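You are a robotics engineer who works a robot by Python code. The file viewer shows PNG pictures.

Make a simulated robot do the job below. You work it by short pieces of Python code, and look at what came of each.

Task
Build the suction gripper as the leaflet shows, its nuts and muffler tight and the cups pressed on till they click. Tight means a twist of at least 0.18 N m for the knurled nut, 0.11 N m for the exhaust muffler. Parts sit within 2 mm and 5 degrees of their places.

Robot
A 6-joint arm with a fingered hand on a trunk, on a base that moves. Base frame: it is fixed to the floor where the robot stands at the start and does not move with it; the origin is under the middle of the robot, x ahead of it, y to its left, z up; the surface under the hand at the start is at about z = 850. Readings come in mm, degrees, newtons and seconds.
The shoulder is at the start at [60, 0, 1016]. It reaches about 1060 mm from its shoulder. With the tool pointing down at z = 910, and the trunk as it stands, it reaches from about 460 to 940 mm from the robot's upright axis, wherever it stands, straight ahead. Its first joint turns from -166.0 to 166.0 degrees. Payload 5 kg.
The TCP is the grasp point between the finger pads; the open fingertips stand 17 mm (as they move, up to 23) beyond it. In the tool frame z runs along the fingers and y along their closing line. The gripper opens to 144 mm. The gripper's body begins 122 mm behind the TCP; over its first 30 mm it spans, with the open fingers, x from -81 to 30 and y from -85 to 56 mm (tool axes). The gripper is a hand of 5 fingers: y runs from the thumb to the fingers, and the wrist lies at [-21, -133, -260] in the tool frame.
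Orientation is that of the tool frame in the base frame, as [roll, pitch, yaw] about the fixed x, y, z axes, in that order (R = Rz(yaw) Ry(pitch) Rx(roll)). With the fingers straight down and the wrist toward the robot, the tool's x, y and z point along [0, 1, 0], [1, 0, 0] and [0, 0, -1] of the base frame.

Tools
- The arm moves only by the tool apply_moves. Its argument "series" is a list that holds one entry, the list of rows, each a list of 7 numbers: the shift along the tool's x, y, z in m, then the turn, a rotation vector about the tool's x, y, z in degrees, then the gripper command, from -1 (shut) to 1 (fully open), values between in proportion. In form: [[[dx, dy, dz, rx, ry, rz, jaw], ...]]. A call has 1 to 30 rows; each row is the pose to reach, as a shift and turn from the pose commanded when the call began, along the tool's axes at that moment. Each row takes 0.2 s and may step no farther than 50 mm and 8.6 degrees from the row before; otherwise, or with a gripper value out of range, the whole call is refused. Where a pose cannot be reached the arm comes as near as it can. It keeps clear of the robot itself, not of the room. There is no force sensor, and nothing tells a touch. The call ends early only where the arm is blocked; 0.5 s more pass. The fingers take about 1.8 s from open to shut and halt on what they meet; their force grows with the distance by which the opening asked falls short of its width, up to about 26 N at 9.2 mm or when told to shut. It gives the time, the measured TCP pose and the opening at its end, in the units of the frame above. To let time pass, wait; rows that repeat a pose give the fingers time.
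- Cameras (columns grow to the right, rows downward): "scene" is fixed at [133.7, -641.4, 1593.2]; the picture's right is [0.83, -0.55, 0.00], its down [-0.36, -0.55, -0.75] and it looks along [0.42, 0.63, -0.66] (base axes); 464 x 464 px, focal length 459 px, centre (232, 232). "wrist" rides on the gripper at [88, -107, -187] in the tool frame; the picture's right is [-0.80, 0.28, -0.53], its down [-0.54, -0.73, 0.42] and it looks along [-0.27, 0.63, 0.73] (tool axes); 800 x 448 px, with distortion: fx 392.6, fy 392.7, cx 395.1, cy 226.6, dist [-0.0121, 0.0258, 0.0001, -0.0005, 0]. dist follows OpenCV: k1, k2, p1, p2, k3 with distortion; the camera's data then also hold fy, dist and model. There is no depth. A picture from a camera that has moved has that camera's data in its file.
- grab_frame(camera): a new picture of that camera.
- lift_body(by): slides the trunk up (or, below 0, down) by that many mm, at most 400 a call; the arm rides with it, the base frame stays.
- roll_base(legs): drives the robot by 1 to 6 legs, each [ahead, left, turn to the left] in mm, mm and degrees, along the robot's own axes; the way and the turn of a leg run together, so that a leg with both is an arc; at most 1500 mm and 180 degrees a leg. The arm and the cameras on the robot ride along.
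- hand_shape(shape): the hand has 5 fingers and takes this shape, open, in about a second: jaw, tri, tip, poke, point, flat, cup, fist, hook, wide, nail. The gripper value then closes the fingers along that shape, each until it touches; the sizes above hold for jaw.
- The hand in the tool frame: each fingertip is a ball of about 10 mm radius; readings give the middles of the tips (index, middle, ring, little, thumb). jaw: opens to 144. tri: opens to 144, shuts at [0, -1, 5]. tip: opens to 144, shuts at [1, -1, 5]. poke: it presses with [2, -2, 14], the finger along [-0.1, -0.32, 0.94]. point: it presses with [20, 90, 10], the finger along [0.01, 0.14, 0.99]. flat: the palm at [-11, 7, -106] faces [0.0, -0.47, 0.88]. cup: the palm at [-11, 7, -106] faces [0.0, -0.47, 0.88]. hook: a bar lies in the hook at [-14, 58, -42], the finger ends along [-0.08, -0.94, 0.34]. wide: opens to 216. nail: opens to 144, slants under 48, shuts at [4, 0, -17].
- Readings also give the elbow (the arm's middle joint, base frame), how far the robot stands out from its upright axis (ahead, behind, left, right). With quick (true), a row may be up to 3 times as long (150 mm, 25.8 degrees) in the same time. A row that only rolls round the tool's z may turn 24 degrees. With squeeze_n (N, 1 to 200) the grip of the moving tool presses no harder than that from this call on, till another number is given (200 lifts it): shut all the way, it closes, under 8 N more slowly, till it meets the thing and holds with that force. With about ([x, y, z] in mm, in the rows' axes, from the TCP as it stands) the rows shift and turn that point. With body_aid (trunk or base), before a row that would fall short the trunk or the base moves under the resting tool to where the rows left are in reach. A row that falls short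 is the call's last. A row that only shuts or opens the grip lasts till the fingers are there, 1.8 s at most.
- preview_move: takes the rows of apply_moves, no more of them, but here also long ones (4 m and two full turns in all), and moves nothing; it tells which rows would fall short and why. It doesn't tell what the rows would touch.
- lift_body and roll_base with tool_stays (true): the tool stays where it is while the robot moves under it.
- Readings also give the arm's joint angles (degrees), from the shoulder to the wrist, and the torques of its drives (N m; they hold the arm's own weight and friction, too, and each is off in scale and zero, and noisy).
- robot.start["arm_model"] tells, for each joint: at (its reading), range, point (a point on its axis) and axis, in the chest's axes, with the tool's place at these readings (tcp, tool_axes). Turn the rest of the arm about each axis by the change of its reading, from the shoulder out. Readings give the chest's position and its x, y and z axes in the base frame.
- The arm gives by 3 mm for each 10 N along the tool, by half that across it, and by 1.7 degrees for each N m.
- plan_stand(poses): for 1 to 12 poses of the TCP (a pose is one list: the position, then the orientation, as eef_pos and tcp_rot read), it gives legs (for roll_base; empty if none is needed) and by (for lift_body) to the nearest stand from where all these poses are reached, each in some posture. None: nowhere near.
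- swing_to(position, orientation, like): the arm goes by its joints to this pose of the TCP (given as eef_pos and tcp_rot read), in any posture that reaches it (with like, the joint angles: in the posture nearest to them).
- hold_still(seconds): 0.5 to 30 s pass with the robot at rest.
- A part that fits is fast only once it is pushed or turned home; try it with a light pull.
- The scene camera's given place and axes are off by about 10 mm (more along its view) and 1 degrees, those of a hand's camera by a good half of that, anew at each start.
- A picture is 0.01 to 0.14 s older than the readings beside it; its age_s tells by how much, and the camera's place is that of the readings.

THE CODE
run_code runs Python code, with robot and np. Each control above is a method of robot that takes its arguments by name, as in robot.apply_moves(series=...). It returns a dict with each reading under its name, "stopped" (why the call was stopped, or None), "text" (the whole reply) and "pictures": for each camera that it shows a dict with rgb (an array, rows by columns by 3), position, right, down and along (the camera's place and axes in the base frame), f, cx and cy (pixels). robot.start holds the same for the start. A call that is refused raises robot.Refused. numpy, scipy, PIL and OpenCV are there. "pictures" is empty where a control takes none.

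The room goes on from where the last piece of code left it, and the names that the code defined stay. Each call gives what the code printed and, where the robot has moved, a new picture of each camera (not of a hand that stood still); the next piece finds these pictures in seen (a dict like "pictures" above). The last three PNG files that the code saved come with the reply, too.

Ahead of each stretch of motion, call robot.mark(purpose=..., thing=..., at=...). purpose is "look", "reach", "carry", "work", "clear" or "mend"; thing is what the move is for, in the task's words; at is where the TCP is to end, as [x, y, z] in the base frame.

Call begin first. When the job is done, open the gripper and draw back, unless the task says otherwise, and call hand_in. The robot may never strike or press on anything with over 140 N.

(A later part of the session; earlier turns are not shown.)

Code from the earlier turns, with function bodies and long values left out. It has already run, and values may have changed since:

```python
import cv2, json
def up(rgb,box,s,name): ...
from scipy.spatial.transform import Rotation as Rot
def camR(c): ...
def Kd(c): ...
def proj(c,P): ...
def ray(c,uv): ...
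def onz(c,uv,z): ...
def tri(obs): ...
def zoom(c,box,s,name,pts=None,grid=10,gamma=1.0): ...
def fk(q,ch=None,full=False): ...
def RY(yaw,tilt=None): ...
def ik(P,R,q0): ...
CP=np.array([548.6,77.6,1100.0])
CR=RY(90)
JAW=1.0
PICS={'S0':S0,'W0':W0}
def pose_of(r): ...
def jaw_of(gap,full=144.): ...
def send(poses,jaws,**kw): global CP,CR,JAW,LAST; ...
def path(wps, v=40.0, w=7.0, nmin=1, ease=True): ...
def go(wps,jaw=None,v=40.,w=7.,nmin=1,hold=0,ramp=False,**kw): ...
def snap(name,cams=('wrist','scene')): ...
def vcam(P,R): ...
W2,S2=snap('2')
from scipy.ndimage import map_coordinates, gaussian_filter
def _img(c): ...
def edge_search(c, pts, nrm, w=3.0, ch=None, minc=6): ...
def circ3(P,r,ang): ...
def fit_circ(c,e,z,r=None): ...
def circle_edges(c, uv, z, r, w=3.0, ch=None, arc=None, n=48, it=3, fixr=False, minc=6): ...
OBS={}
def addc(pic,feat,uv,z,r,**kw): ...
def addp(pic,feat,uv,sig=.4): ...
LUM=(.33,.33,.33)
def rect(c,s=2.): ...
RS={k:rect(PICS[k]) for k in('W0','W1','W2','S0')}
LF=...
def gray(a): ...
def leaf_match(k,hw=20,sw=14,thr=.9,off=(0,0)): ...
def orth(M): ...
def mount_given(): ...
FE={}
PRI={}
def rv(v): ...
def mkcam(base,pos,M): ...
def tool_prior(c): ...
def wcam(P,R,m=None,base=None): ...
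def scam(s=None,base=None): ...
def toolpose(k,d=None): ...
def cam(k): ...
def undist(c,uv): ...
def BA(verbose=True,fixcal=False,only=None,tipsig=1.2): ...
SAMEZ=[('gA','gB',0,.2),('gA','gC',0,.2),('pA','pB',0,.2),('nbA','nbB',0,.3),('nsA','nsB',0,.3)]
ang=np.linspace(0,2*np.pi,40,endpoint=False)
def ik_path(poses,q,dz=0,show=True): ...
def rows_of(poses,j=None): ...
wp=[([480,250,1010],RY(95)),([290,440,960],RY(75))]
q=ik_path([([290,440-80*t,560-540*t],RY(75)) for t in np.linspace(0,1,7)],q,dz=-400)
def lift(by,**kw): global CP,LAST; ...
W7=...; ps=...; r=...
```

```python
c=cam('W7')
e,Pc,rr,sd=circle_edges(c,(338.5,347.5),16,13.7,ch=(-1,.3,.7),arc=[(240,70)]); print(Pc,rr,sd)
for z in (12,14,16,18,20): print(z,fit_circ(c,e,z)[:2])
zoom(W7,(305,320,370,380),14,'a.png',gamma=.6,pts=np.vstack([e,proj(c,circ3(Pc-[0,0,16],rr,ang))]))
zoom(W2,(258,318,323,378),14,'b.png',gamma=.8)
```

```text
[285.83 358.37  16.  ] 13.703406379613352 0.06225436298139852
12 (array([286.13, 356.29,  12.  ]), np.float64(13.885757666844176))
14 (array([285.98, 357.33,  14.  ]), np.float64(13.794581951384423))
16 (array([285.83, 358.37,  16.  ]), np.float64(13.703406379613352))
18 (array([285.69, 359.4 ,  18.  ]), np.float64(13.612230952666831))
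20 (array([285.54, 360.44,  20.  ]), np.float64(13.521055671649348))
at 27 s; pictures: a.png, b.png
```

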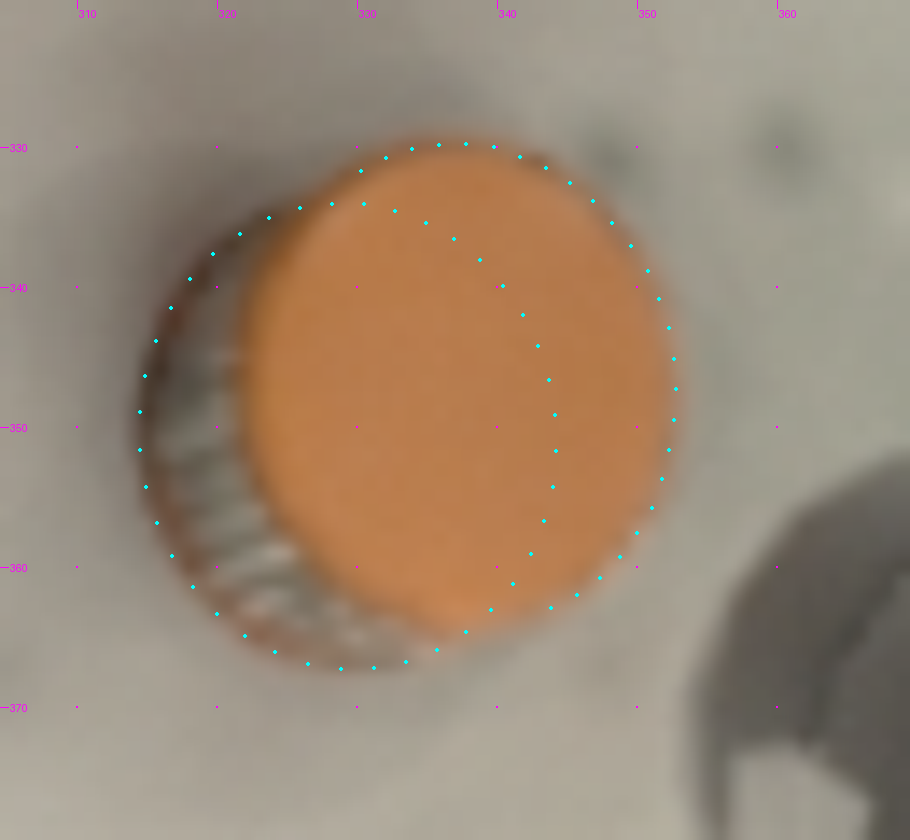

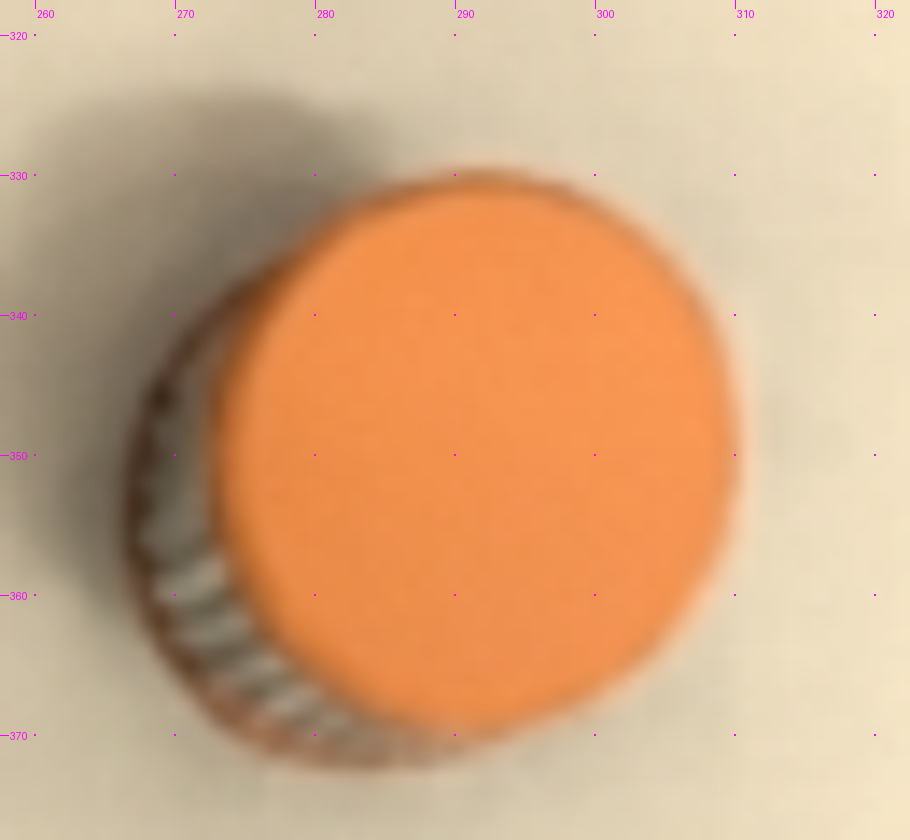

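```python
P,R=toolpose('W7'); off=CP-P; print('cmd-est',off)
Pt=np.array([285.8,358.4,46])-CR@np.array([0,1.5,0])+off*[1,1,0]
r=go([(Pt,CR)],v=35,jaw=jaw_of(44))
W8,S8=snap('8')
c=cam('W8'); P,R=toolpose('W8'); print(P,r['fingertips'])
e8,Pc,rr,sd=circle_edges(c,proj(c,[285.8,358.4,16])[0],16,13.7,ch=(-1,.3,.7),arc=[(240,70)]); print(Pc,rr,sd,R.T@(Pc-P))
# floor speckles between W7 and W8
def floor_match(ka,kb,z,pre,box,n=40,hw=14,excl=None):
    s=1.5; xs=np.arange(box[0],box[1],1/s); ys=np.arange(box[2],box[3],1/s); X,Y=np.meshgrid(xs,ys); Q=np.c_[X.ravel(),Y.ravel(),np.full(X.size,z)]
    o=[]
    for k in(ka,kb):
        c=cam(k); uv=proj(c,Q).reshape(*X.shape,2).astype(np.float32)
        g=cv2.remap(cv2.cvtColor(PICS[k]['rgb'],cv2.COLOR_RGB2GRAY).astype(np.float32),uv[...,0],uv[...,1],cv2.INTER_CUBIC)
        g=cv2.GaussianBlur(g,(0,0),1.2)-cv2.GaussianBlur(g,(0,0),8)
        ok=(uv[...,0]>8)&(uv[...,1]>8)&(uv[...,1]<440)&((uv[...,0]<315)|((uv[...,1]<150)&(uv[...,0]<480)))
        o.append((g,uv,ok))
    m=cv2.erode((o[0][2]&o[1][2]).astype(np.uint8),np.ones((45,45)))
    pts=cv2.goodFeaturesToTrack(o[0][0],n,.02,40,mask=m,blockSize=9).reshape(-1,2).astype(int); cnt=0
    for i,(x,y) in enumerate(pts):
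        if min(x,y)<hw+9 or x>X.shape[1]-hw-10 or y>X.shape[0]-hw-10: continue
        mm=cv2.matchTemplate(o[1][0][y-hw-8:y+hw+9,x-hw-8:x+hw+9],o[0][0][y-hw:y+hw+1,x-hw:x+hw+1],cv2.TM_CCOEFF_NORMED); j,ii=np.unravel_index(mm.argmax(),mm.shape)
        if mm[j,ii]<.85 or ii in(0,16) or j in(0,16): continue
        di=.5*(mm[j,ii-1]-mm[j,ii+1])/(mm[j,ii-1]-2*mm[j,ii]+mm[j,ii+1]); dj=.5*(mm[j-1,ii]-mm[j+1,ii])/(mm[j-1,ii]-2*mm[j,ii]+mm[j+1,ii])
        f='L_%s%d'%(pre,i); addp(ka,f,o[0][1][y,x],.2); addp(kb,f,[map_coordinates(o[1][1][...,a].astype(float),[[y+j-8+dj],[x+ii-8+di]],order=1)[0] for a in(0,1)],.2); PRI[f]={'z':(z,.1)}; cnt+=1
    print('floor',cnt)
floor_match('W7','W8',0,'fl',(200,750,100,750),n=25)
OBS['W7','filt2']=('c',e); OBS['W8','filt2']=('c',e8)
SAMEZ.append(('filt','filt2',850,1.5))
BA()
P,R=toolpose('W8'); print(P,R.T@(FE['filt2'][:3]-P))
```

```text
cmd-est [ 2.29  0.38 -1.01]
t 27.6 stop None pos [286.  360.3  47.4] err [-0.95  0.56  1.4 ] roterr [-0.22  0.05  0.2 ] gap 44.7
[286.24 359.63  47.41] [[12.5, 31.5, 5.2], [-11.4, 32.1, 5.1], [-34.4, -9.8, -79.4], [-52.3, -11.6, -87.7], [-0.1, -32.7, 4.0]]
[286.34 358.31  16.  ] 13.798254095562294 0.08669529066841011 [-0.84  0.9  31.41]
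floor 25
mount [ 2.97 -0.49  1.22  0.09 -0.47 -0.15] sd [0.98 1.04 1.24 0.12 0.11 0.12]
scene [ -1.29 -13.57  -3.51  -0.16  -0.41   1.16] sd [3.2  3.04 3.49 0.15 0.16 0.15] chi2 59.3
W0 [-0.19  0.09  0.44  0.   -0.03  0.  ]
W1 [ 0.09 -0.12 -0.12  0.    0.    0.01]
W2 [ 0.16  0.38 -0.31 -0.    0.04  0.01]
W3 [ 0.35 -0.11  0.62  0.02 -0.03  0.03]
W4 [-0.4  -0.31 -0.08 -0.    0.01 -0.05]
W5 [-0.02  0.11 -0.37 -0.05 -0.02  0.  ]
W7 [ 0.2   0.17  0.17 -0.01 -0.01  0.02]
W8 [-0.2  -0.17 -0.24  0.02  0.01 -0.02]
filt [575.53 431.97 866.46  13.76] sd [0.72 0.94 0.97]
filt2 [286.13 358.62  16.57  13.7 ] sd [0.66 1.25 1.44]
gA [589.9  321.89 866.63   3.28] sd [0.76 0.83 0.98]
gB [578.9  242.69 866.68   3.37] sd [0.83 0.78 1.  ]
gC [584.25 282.31 866.55  15.17] sd [0.8 0.8 1. ]
hole [623.97 -15.57 919.47  14.41] sd [1.11 0.71 1.2 ]
nbA [652.23 340.13 869.76   0.  ] sd [1.04 0.92 1.63]
nbB [756.89 192.17 869.73   0.  ] sd [1.49 0.96 1.64]
nsA [743.03 347.25 870.31   0.  ] sd [0.84 0.81 1.2 ]
nsB [664.66 184.55 870.29   0.  ] sd [1.01 0.83 1.22]
pA [700.47 305.71 862.09   3.33] sd [0.74 0.74 1.09]
pB [707.08 226.08 862.07   3.26] sd [0.8  0.68 1.08]
big []
[286.04 359.47  47.16] [-0.49  0.59 30.6 ]
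at 28 s; pictures: scene, wrist
```

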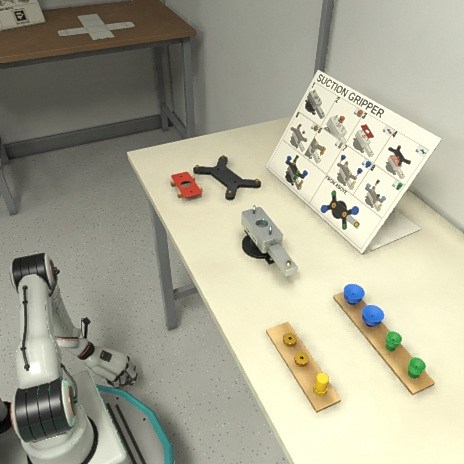

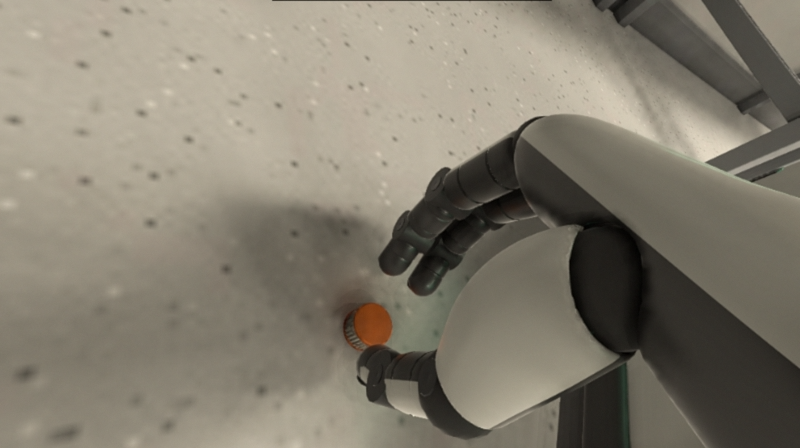

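```python
Pg=CP+CR@np.array([-0.5,-0.5,30.2])
r=go([(Pg,CR)],jaw=jaw_of(38),v=12,nmin=3)
r=send([(CP,CR)],[-1],squeeze_n=6); print(r['fingertips'])
W9,=snap('9',('wrist',))
r=go([(CP+[0,0,15],CR)],v=8,nmin=2); print(r['fingertips'])
W10,=snap('10',('wrist',))
zoom(W9,(350,250,460,380),8,'a.png',gamma=.6); zoom(W10,(350,250,460,380),8,'b.png',gamma=.6)
```

```text
t 28.7 stop None pos [285.5 358.3  17.7] err [-0.74 -1.38  1.9 ] roterr [-0.28 -0.03  0.2 ] gap 38.5
t 29.4 stop None pos [284.4 360.3  18. ] err [-1.84  0.62  2.2 ] roterr [0.12 0.29 0.2 ] gap 19.5
[[11.6, 18.8, 6.3], [-12.6, 21.4, 6.1], [-34.4, -9.8, -79.4], [-50.9, -12.0, -88.7], [-1.1, -26.6, 6.8]]
t 30.6 stop None pos [286.  358.9  30.7] err [-0.24 -0.78 -0.1 ] roterr [-0.15  0.13  0.2 ] gap 14.0
[[12.7, 16.9, 6.3], [-12.2, 17.9, 5.8], [-35.1, -10.4, -88.1], [-50.9, -10.0, -95.9], [-0.7, -22.7, 5.3]]
at 31 s; pictures: scene, wrist, a.png, b.png
```

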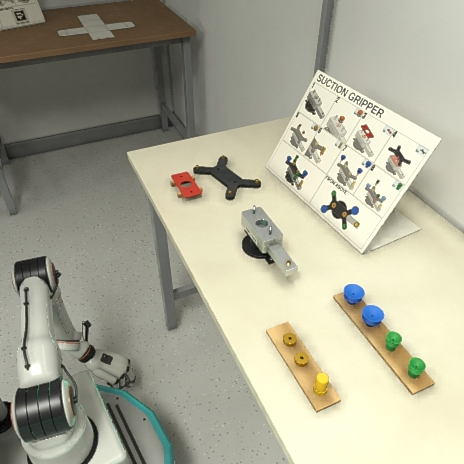

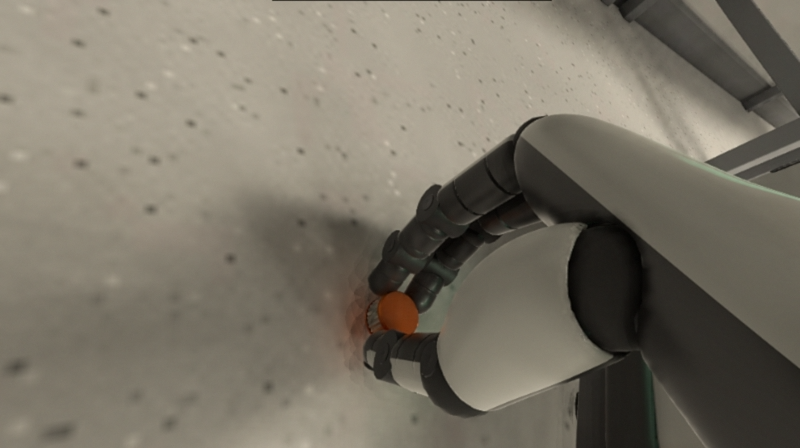

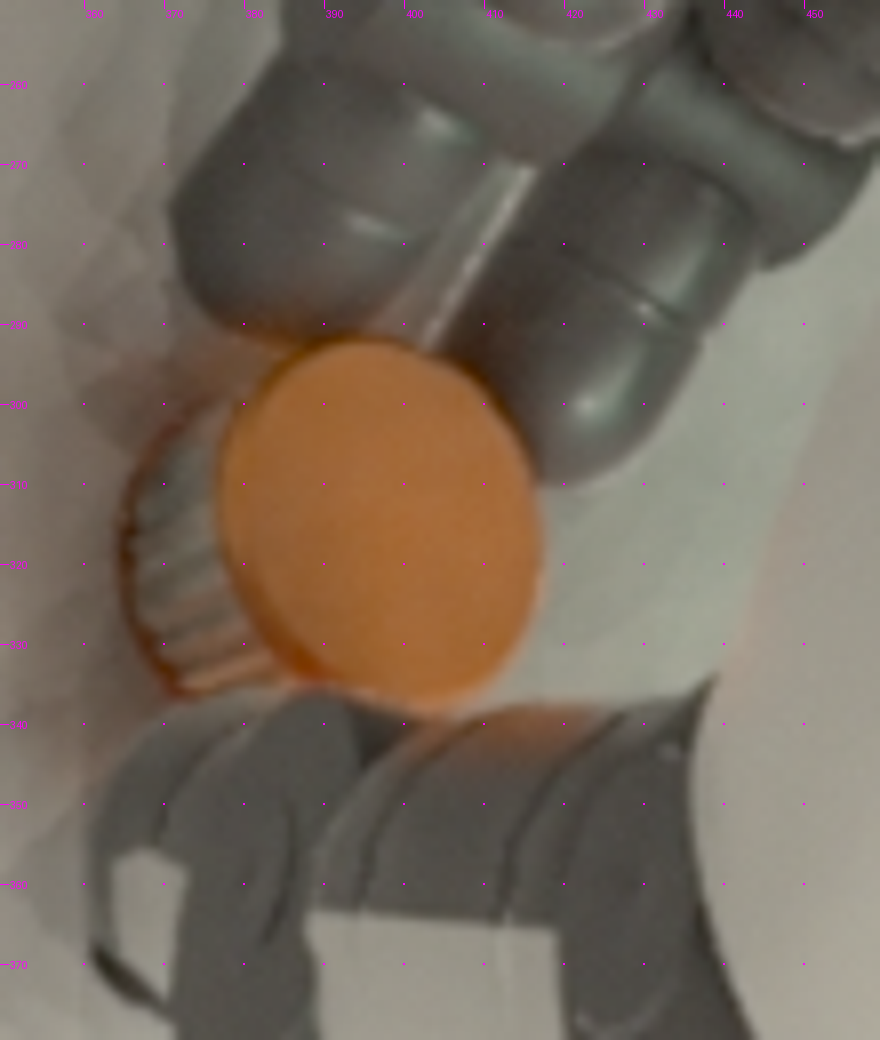

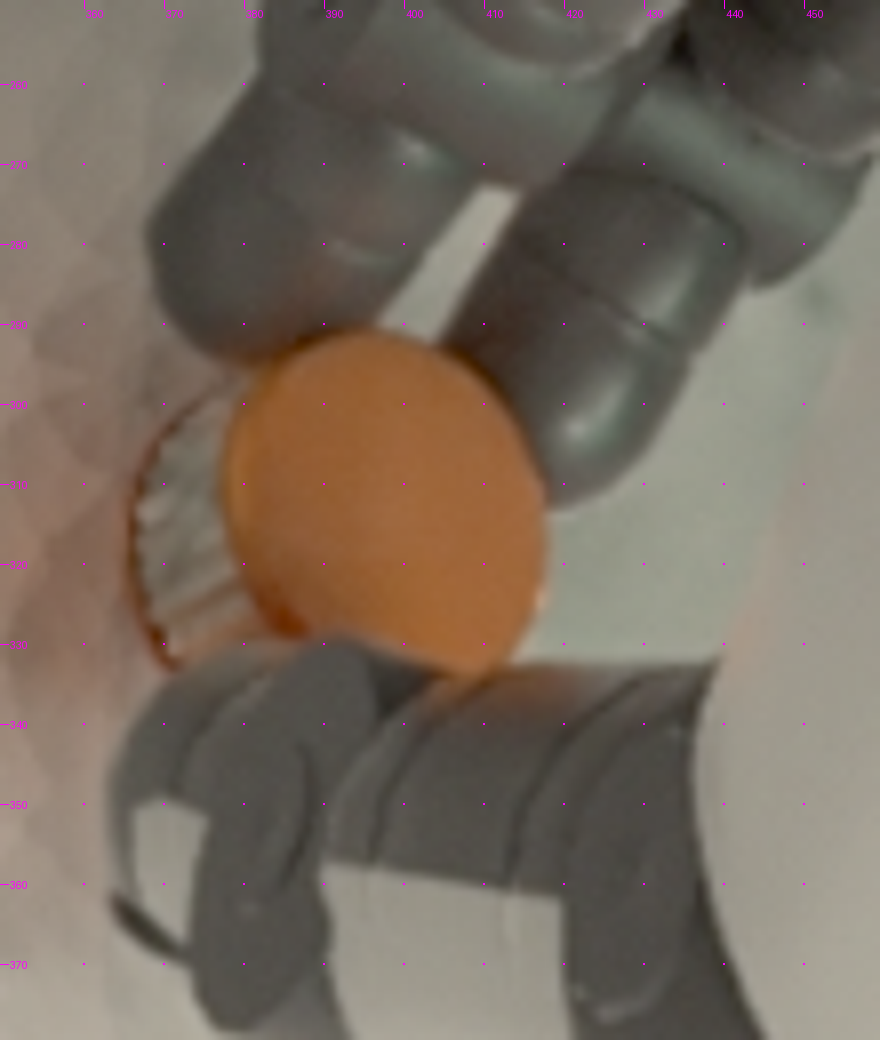

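```python
r=robot.hold_still(seconds=1.5); LAST=r; print(r['fingertips'],r['finger_gap'])
W11,=snap('11',('wrist',))
def tcam(): return wcam(np.zeros(3),RY(90))   # camera for a tool at the origin, yaw 90
def inhand(k,uv,ztool,rad,**kw):
    c=wcam(np.zeros(3),RY(90),base=PICS[k]); e,Pc,rr,sd=circle_edges(c,uv,-ztool,rad,**kw); return e,RY(90).T@Pc,rr,sd,c
for k in('W10','W11'):
    e,Pc,rr,sd,c=inhand(k,(397.5,313),2,13.75,arc=[(160,60)],ch=None,w=2.5); print(k,Pc,rr,sd)
zoom(W11,(350,250,460,380),8,'b.png',gamma=.6,pts=e)
```

```text
[[12.7, 16.9, 6.3], [-12.2, 17.9, 5.8], [-34.3, -6.6, -93.3], [-51.8, -8.3, -100.1], [-0.7, -22.7, 5.3]] 14.0
W10 [-0.88 -0.33  2.  ] 14.168944310145681 0.2827541865759365
W11 [-0.91 -0.34  2.  ] 14.155251541430399 0.3277059836295486
at 32 s; pictures: scene, wrist, b.png
```

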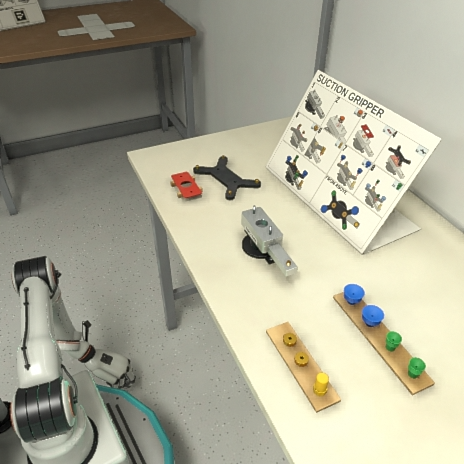

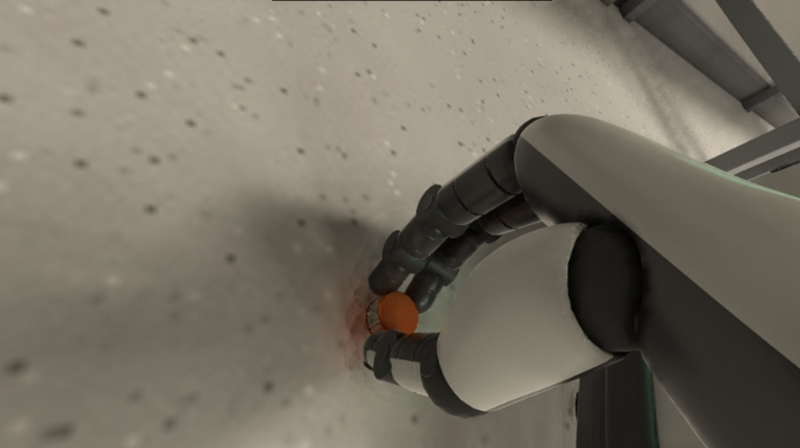

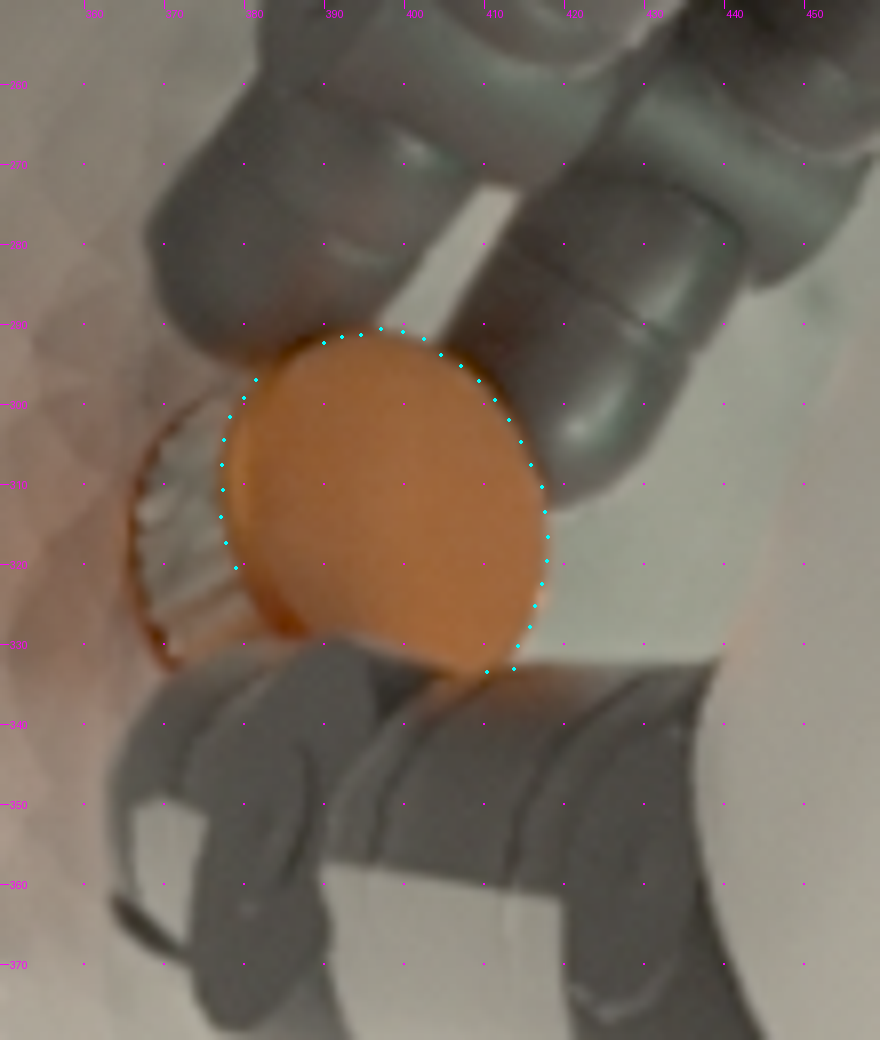

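```python
H=FE['hole'][:3]
robot.mark(purpose='carry',thing='filter',at=[H[0],H[1],936])
r=go([([290,375,130],RY(50)),([290,430,570],RY(58))],v=40); print(r['fingertips'])
if r['stopped'] is None and r['finger_gap']>10:
    r=lift(400); print(r['fingertips'],r['finger_gap'])
    if r['stopped'] is None and r['finger_gap']>10:
        r=go([([470,260,1000],RY(78)),([H[0]-8,H[1]+20,995],RY(84)),([H[0],H[1],975],RY(84))],v=36); print(r['fingertips'])
        W12,S12=snap('12')
        c=cam('W12'); zoom(W12,(290,250,460,400),8,'a.png',gamma=.8,pts=proj(c,circ3(H,14.4,ang)))
```

```text
t 36.1 stop None pos [287.6 430.1 572.6] err [-2.4  0.1  2.6] roterr [-0.14 -0.03 -0.1 ] gap 12.6
[[12.7, 16.9, 6.3], [-13.2, 18.3, 6.5], [-34.3, -6.6, -93.3], [-51.8, -8.3, -100.1], [-0.7, -22.7, 5.3]]
lift None [288.8 430.2 970.8] [-1.2  0.2  0.8] [-425.0, 165.0]
[[11.8, 16.1, 5.6], [-12.4, 17.6, 4.6], [-34.3, -6.6, -93.3], [-51.8, -8.3, -100.1], [-0.8, -23.9, 4.6]] 14.7
t 46.1 stop None pos [623.6 -16.4 976.2] err [-0.37 -0.83  1.2 ] roterr [-0.1   0.01 -0.2 ] gap 13.6
[[11.8, 16.1, 5.6], [-12.0, 17.7, 5.4], [-34.3, -6.6, -93.3], [-51.8, -8.3, -100.1], [-0.8, -23.9, 4.6]]
at 46 s; pictures: scene, wrist, a.png
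```

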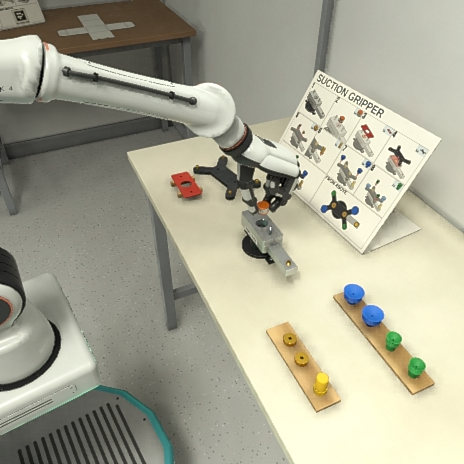

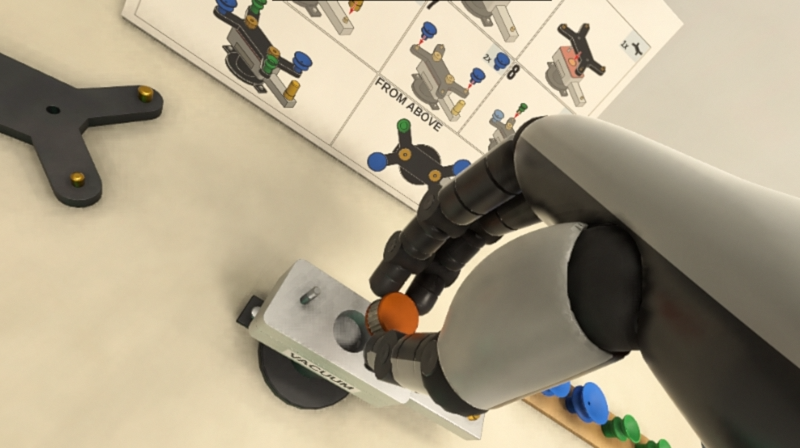

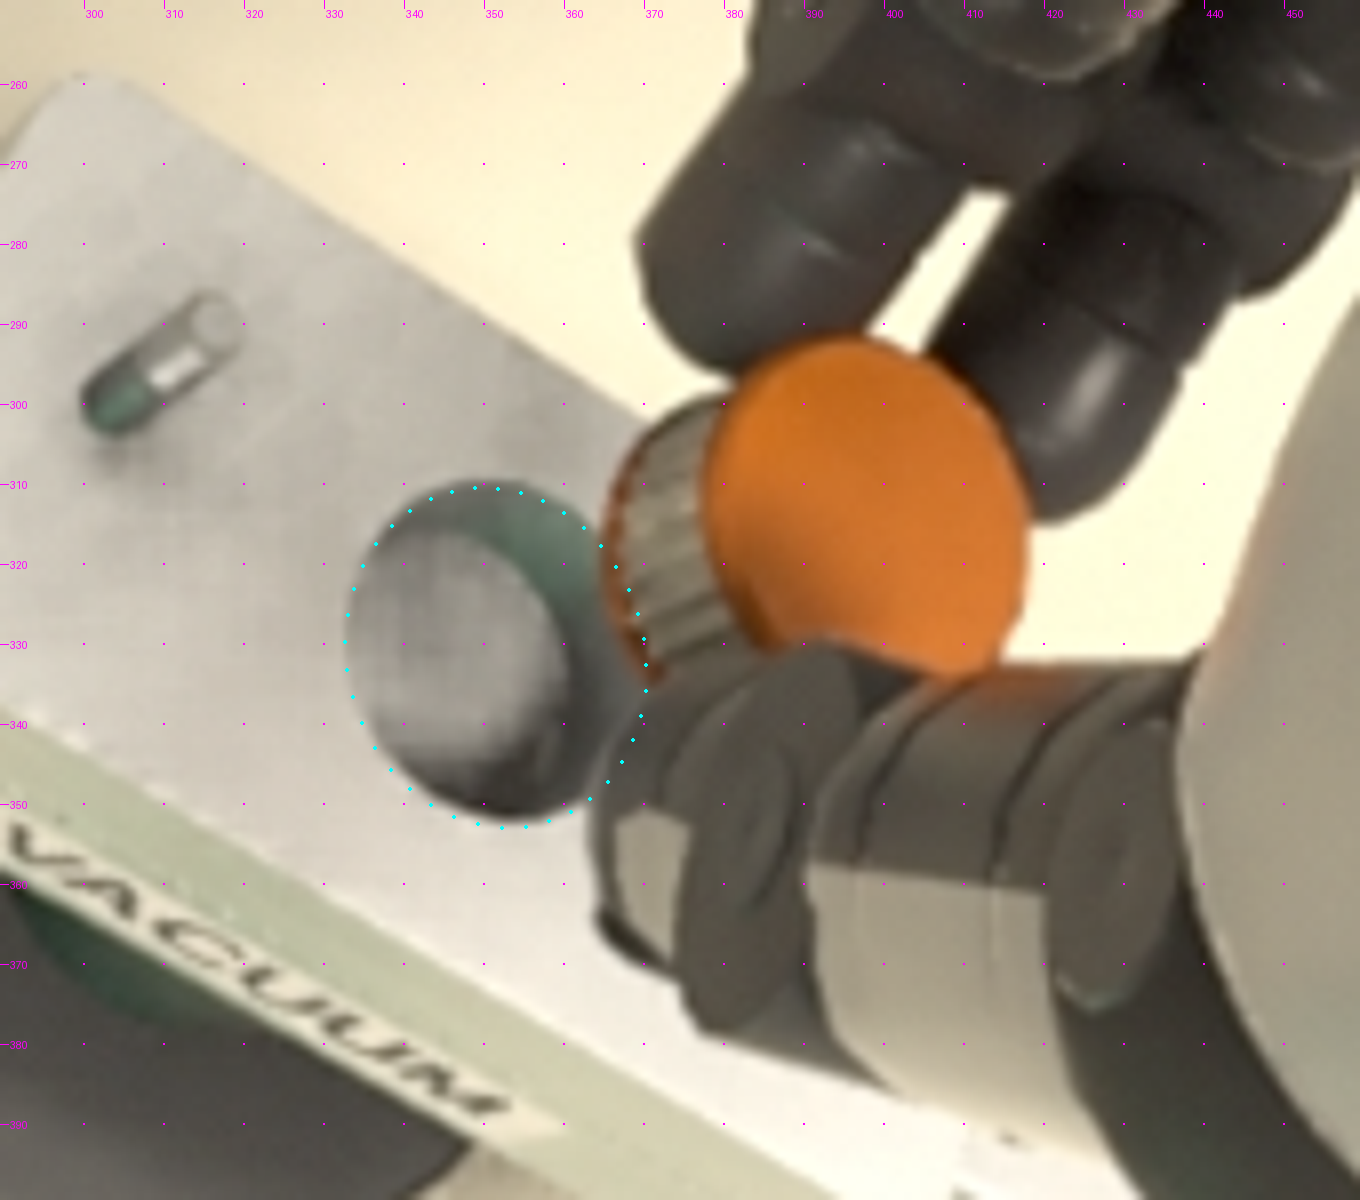

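```python
LF.update({'L_fr':('W12',(485,470)),'L_tg':('W12',(541,510)),'L_tb':('W12',(541,603)),'L_8':('W12',(660,300))})
RS['W12']=rect(PICS['W12'])
leaf_match('W12',sw=20); leaf_match('W5',sw=20); leaf_match('S0',sw=36,thr=.85,off=(15,-10))
c=cam('W12')
addc('W12','hole',proj(c,FE['hole'][:3])[0],920,14.4,ch=LUM,arc=[(60,130),(225,310)])
addc('W12','pB',proj(c,FE['pB'][:3])[0],862,3.3,ch=LUM)
# stud feet (visible half of the base circle)
for k,f,uv,arc in[('W5','sA',(317.8,302.5),[(70,220)]),('W5','sB',(385.5,387),[(90,250)]),('W12','sA',(303.5,299.7),[(70,220)]),('W0','sA',(368,313.7),[(70,220)]),('W1','sB',(572,432.3),[(100,260)])]:
    e,Pc,rr,sd=circle_edges(cam(k),uv,919.5,2.9,w=2,ch=LUM,arc=arc,fixr=True); OBS[k,f]=('c',e,.3); print(k,f,Pc,sd)
PRI['sA']={'r':(2.95,.08)};PRI['sB']={'r':(2.95,.08)}
SAMEZ+= [('sA','hole',0,.1),('sB','hole',0,.1)]
BA()
P,R=toolpose('W12'); print(P,P-CP)
for zt in(0,2,4):
    e,Pc,rr,sd,c0=inhand('W12',(397.5,313),zt,13.75,arc=[(235,60)],ch=None,w=2.5); print(zt,Pc,rr,sd,P+R@Pc)
e,Pc,rr,sd,c0=inhand('W12',(397.5,313),2,13.75,arc=[(235,60)],ch=None,w=2.5,fixr=True)
cs=cam('S12'); Pw=P+R@Pc
zoom(cs,(245,192,285,235),24,'a.png',pts=np.vstack([proj(cs,circ3(Pw,13.75,ang)),proj(cs,circ3(Pw-[0,0,16],13.75,ang)),proj(cs,circ3(FE['hole'][:3],14.4,ang))]))
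c=cam('W12'); zoom(c,(320,280,430,370),10,'b.png',gamma=.8,pts=np.vstack([proj(c,circ3(Pw,13.75,ang)),proj(c,circ3(Pw-[0,0,16],13.75,ang)),proj(c,circ3(FE['hole'][:3],14.4,ang)),proj(c,circ3(FE['hole'][:3]-[0,0,16],14.4,ang))]))
```

```text
W12 leaflet matches 6
W5 leaflet matches 14
S0 leaflet matches 30
W12 hole [624.84 -17.7  920.  ] 14.48 n 22 sd 0.06 uv [352.34 330.33]
W12 pB [710.05 225.24 862.  ] 3.52 n 48 sd 0.09 uv [ 52.71 109.6 ]
W5 sA [629.64  23.94 919.5 ] 0.027212783618874026
W5 sB [618.67 -55.33 919.5 ] 0.05301396000010984
W12 sA [630.24  23.72 919.5 ] 0.053920097758584605
W0 sA [629.94  23.8  919.5 ] 0.06946425242792181
W1 sB [618.54 -55.84 919.5 ] 0.04468061814072458
mount [ 2.72 -0.66  1.23  0.08 -0.45 -0.2 ] sd [0.84 0.97 1.1  0.11 0.09 0.1 ]
scene [ -0.93 -14.29  -3.14  -0.17  -0.41   1.19] sd [2.88 2.77 3.19 0.13 0.15 0.13] chi2 67.0
W0 [-0.09  0.04  0.4  -0.01 -0.04 -0.  ]
W1 [ 0.12 -0.18 -0.15  0.   -0.01  0.02]
W12 [-0.36  0.08  0.04  0.04  0.03 -0.  ]
W2 [ 0.14  0.41 -0.3  -0.    0.04  0.02]
W3 [ 0.34 -0.08  0.61  0.02 -0.04  0.03]
W4 [-0.4  -0.29 -0.1  -0.    0.01 -0.05]
W5 [ 0.23  0.06 -0.33 -0.07 -0.03  0.  ]
W7 [ 0.18  0.17  0.17 -0.01 -0.02  0.02]
W8 [-0.18 -0.17 -0.25  0.02  0.01 -0.02]
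filt [575.47 431.9  866.39  13.77] sd [0.69 0.87 0.94]
filt2 [286.08 358.53  16.51  13.7 ] sd [0.64 1.2  1.43]
gA [589.94 321.8  866.55   3.28] sd [0.71 0.78 0.95]
gB [579.01 242.58 866.59   3.37] sd [0.75 0.74 0.96]
gC [584.32 282.21 866.47  15.17] sd [0.73 0.76 0.97]
hole [624.28 -15.68 919.43  14.45] sd [0.92 0.67 1.1 ]
nbA [652.27 340.11 869.69   0.  ] sd [1.02 0.89 1.61]
nbB [757.11 192.2  869.67   0.  ] sd [1.44 0.95 1.62]
nsA [743.1  347.31 870.28   0.  ] sd [0.83 0.8  1.17]
nsB [664.83 184.51 870.25   0.  ] sd [0.94 0.81 1.19]
pA [700.6  305.74 861.98   3.34] sd [0.7  0.72 1.05]
pB [707.28 226.06 861.96   3.35] sd [0.73 0.67 1.05]
sA [629.97  23.73 919.44   2.94] sd [0.89 0.65 1.1 ]
sB [618.99 -55.64 919.45   2.93] sd [0.98 0.73 1.11]
big []
[623.04 -17.13 976.02] [-0.94 -1.56  1.02]
0 [-1.11 -0.84 -0.  ] 13.074862014659265 0.12462337354435378 [622.09 -18.14 976.02]
2 [-2.09  0.32  2.  ] 13.215599212989252 0.12597043943508554 [623.12 -19.25 974.02]
4 [-3.08  1.47  4.  ] 13.356352384203591 0.12731950201301467 [624.16 -20.35 972.02]
at 46 s; pictures: a.png, b.png
```

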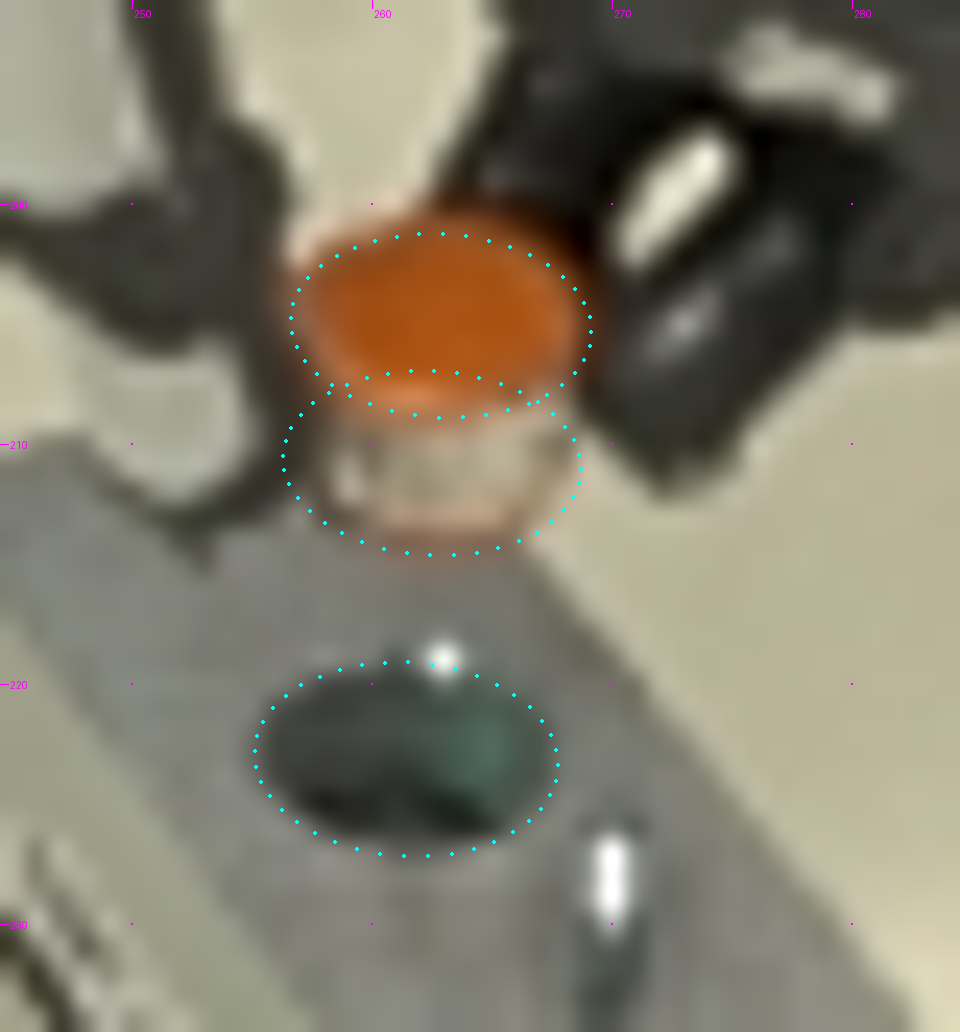

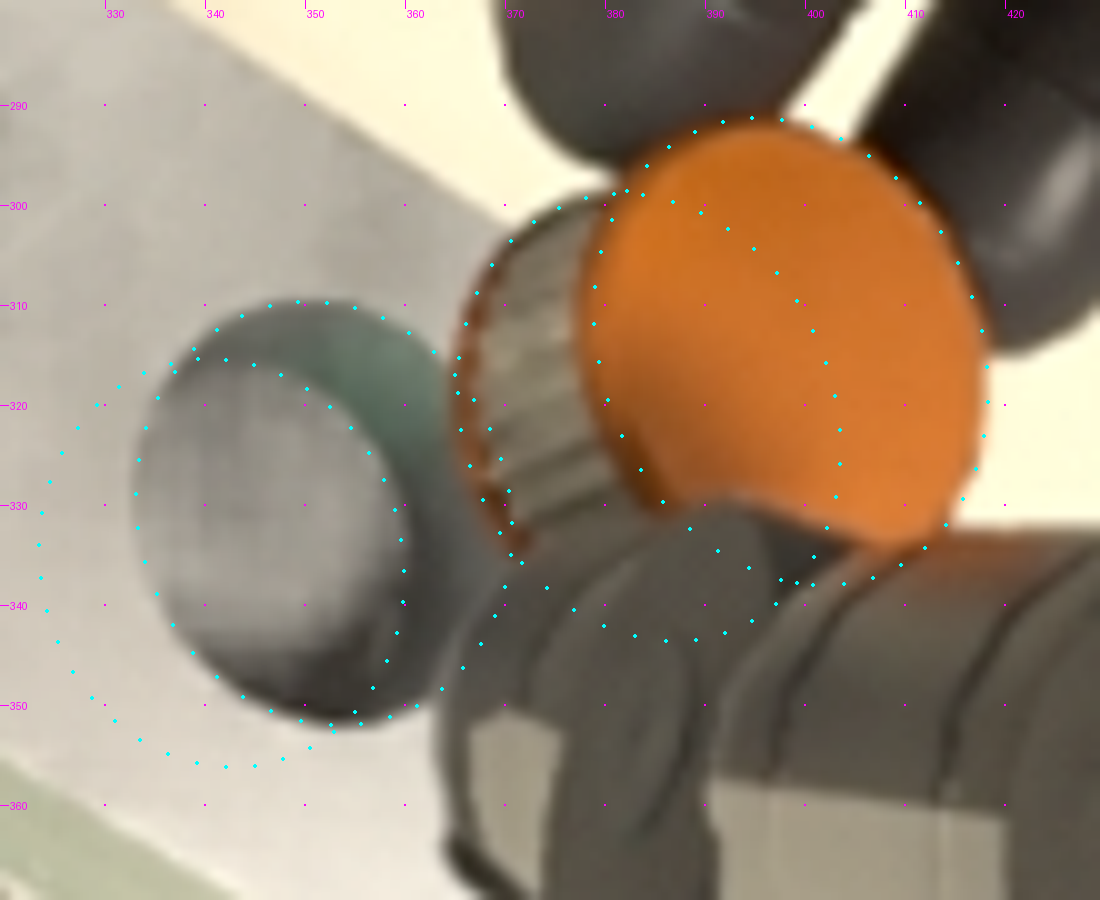

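```python
e,Pc,rr,sd,c0=inhand('W12',(397.5,313),1.5,13.65,arc=[(235,60)],ch=None,w=2.5,fixr=True); print(Pc); FH=Pc
def corr(k,target_world,tool_pt):
    # command position that puts tool_pt at target_world, from picture k's estimated pose
    P,R=toolpose(k); cp,cr=PICS[k]['cmd']; return cp+(np.array(target_world)-(P+R@np.array(tool_pt)))
H=FE['hole'][:3]
Pt=corr('W12',H+[0,0,4.5],FH+[0,0,16]); print(Pt)
r=go([(Pt+[0,0,12],CR),(Pt,CR)],v=12)
W13,S13=snap('13')
leaf_match('W13',sw=20)
def reobs(k,items):
    c=cam(k)
    for f,kw in items:
        F=FE[f]; kw=dict(kw); sg=kw.pop('sg',.2)
        try:
            e,Pc,rr,sd=circle_edges(c,proj(c,F[:3])[0],F[2],F[3],**kw); OBS[k,f]=('c',e,sg); print(k,f,(Pc-F[:3])[:2],round(rr,2),round(sd,2),len(e))
        except Exception as ex: print(k,f,'failed',ex)
STUD=dict(w=2.5,ch=LUM,arc=[(70,220)],fixr=True,sg=.3)
reobs('W13',[('pB',dict(ch=LUM)),('sA',STUD)])
BA(False); P,R=toolpose('W13'); print(P-CP,'filter-hole',P+R@(FH+[0,0,16])-FE['hole'][:3])
c=cam('W13'); Pw=P+R@FH
zoom(c,(320,270,430,360),10,'b.png',gamma=.8,pts=np.vstack([proj(c,circ3(Pw,13.7,ang)),proj(c,circ3(FE['hole'][:3],14.4,ang))]))
cs=cam('S13');zoom(cs,(245,202,285,235),24,'a.png',pts=np.vstack([proj(cs,circ3(Pw,13.75,ang)),proj(cs,circ3(FE['hole'][:3],14.4,ang))]))
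```

```text
[-1.5  -0.43  1.5 ]
[625.85 -12.67 940.41]
t 47.5 stop None pos [625.4 -15.1 941.8] err [-0.45 -2.43  1.39] roterr [-0.1   0.01 -0.2 ] gap 13.6
W13 leaflet matches 10
W13 pB [-0.11 -1.36] 3.52 0.05 46
W13 sA [-0.39 -1.62] 2.94 0.03 20
mount [ 3.32 -1.02  0.67  0.09 -0.5  -0.15] sd [0.8  0.94 1.06 0.1  0.09 0.09]
scene [ -2.42 -13.94  -1.61  -0.21  -0.4    1.14] sd [2.81 2.7  3.12 0.13 0.15 0.12] chi2 74.8
big []
[-0.77 -1.82  1.43] filter-hole [ 0.76 -0.19  4.39]
at 48 s; pictures: scene, wrist, b.png, a.png
```

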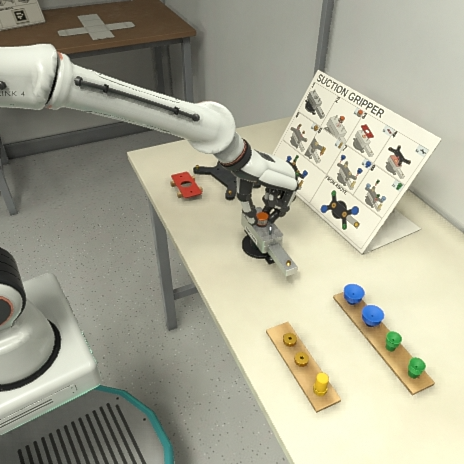

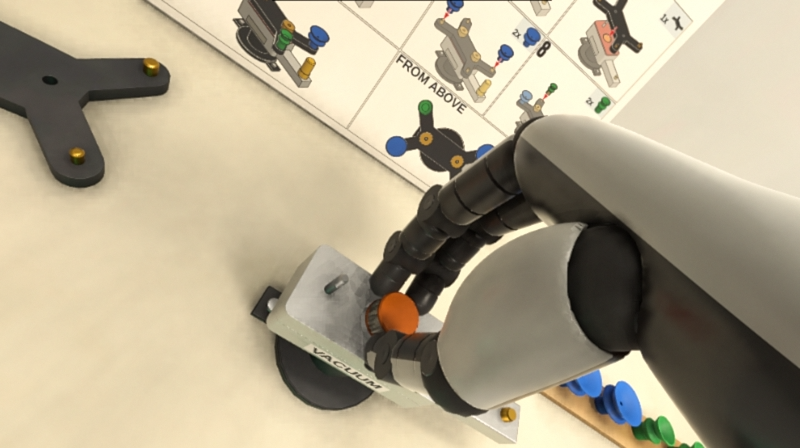

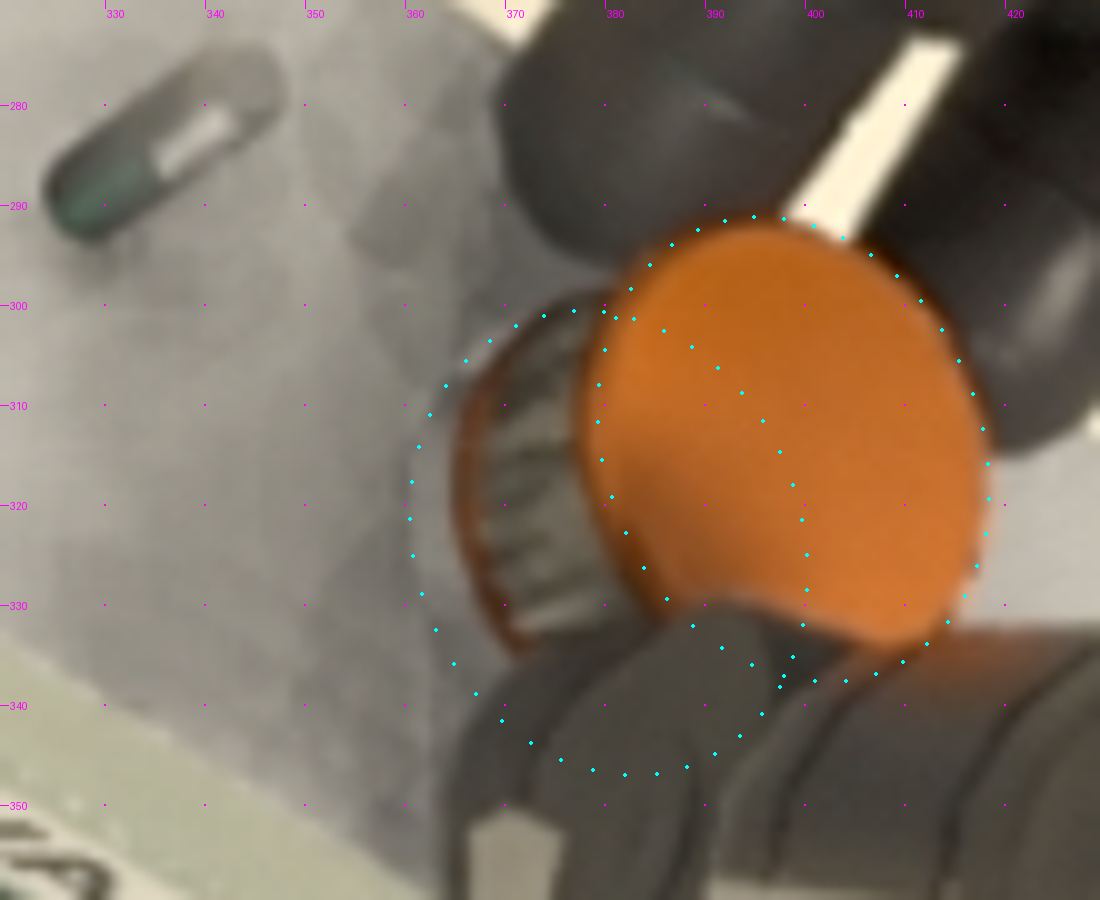

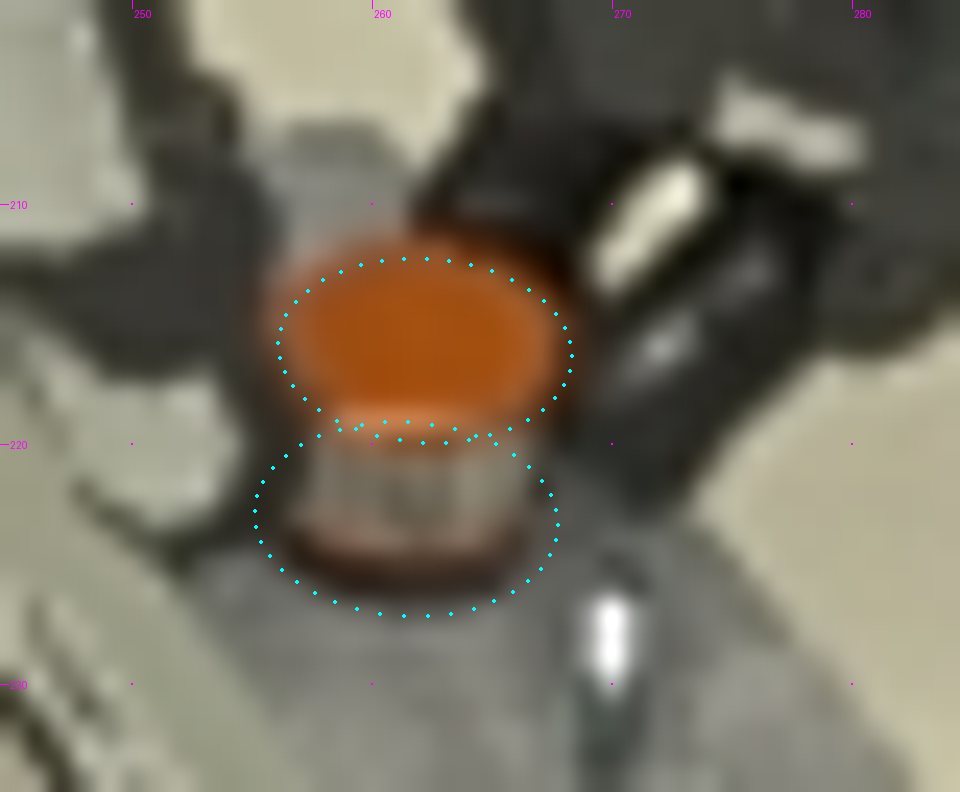

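```python
e,FH,rr,sd,c0=inhand('W13',(397.5,313),1.5,13.7,arc=[(235,60)],ch=None,w=2.5,fixr=True); print(FH)
H=FE['hole'][:3]; P,R=toolpose('W13'); print(P+R@(FH+[0,0,16])-H)
Pt=corr('W13',H+[0,0,-2.0],FH+[0,0,16]); print(Pt-CP)
r=go([(np.r_[Pt[:2],CP[2]-2],CR),(Pt,CR)],v=3); print(r['fingertips'])
W14,S14=snap('14')
leaf_match('W14',sw=20); reobs('W14',[('pB',dict(ch=LUM)),('sA',STUD)]); BA(False)
P,R=toolpose('W14'); e,F2,rr,sd,c0=inhand('W14',(397.5,313),1.5,13.7,arc=[(235,60)],ch=None,w=2.5,fixr=True); print(F2,P-CP,'filter-hole',P+R@(F2+[0,0,16])-FE['hole'][:3])
c=cam('W14'); Pw=P+R@F2
zoom(c,(320,270,430,360),10,'b.png',gamma=.8,pts=np.vstack([proj(c,circ3(Pw,13.7,ang)),proj(c,circ3(FE['hole'][:3],14.4,ang))]))
cs=cam('S14');zoom(cs,(245,202,285,235),24,'a.png')
```

```text
[-1.46 -0.6   1.5 ]
[ 0.59 -0.13  4.39]
[-0.59  0.13 -6.39]
t 48.4 stop None pos [624.6 -14.8 937.6] err [-0.66 -2.26  3.58] roterr [-0.01 -0.1  -0.3 ] gap 13.2
[[12.0, 15.6, 5.4], [-13.3, 16.9, 4.1], [-34.3, -6.6, -93.3], [-51.8, -8.3, -100.1], [-0.8, -23.9, 4.6]]
W14 leaflet matches 10
W14 pB [-0.84 -1.08] 3.5 0.06 46
W14 sA [-0.98 -0.59] 2.94 0.07 20
mount [ 3.63 -1.16  0.23  0.12 -0.5  -0.11] sd [0.77 0.92 1.04 0.1  0.08 0.08]
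scene [ -3.27 -14.09  -0.99  -0.19  -0.37   1.09] sd [2.76 2.66 3.06 0.13 0.15 0.12] chi2 80.6
big []
[-1.53 -0.92  1.5 ] [-0.45 -1.71  3.27] filter-hole [ 0.5   0.1  -0.28]
at 48 s; pictures: scene, wrist, b.png, a.png
```

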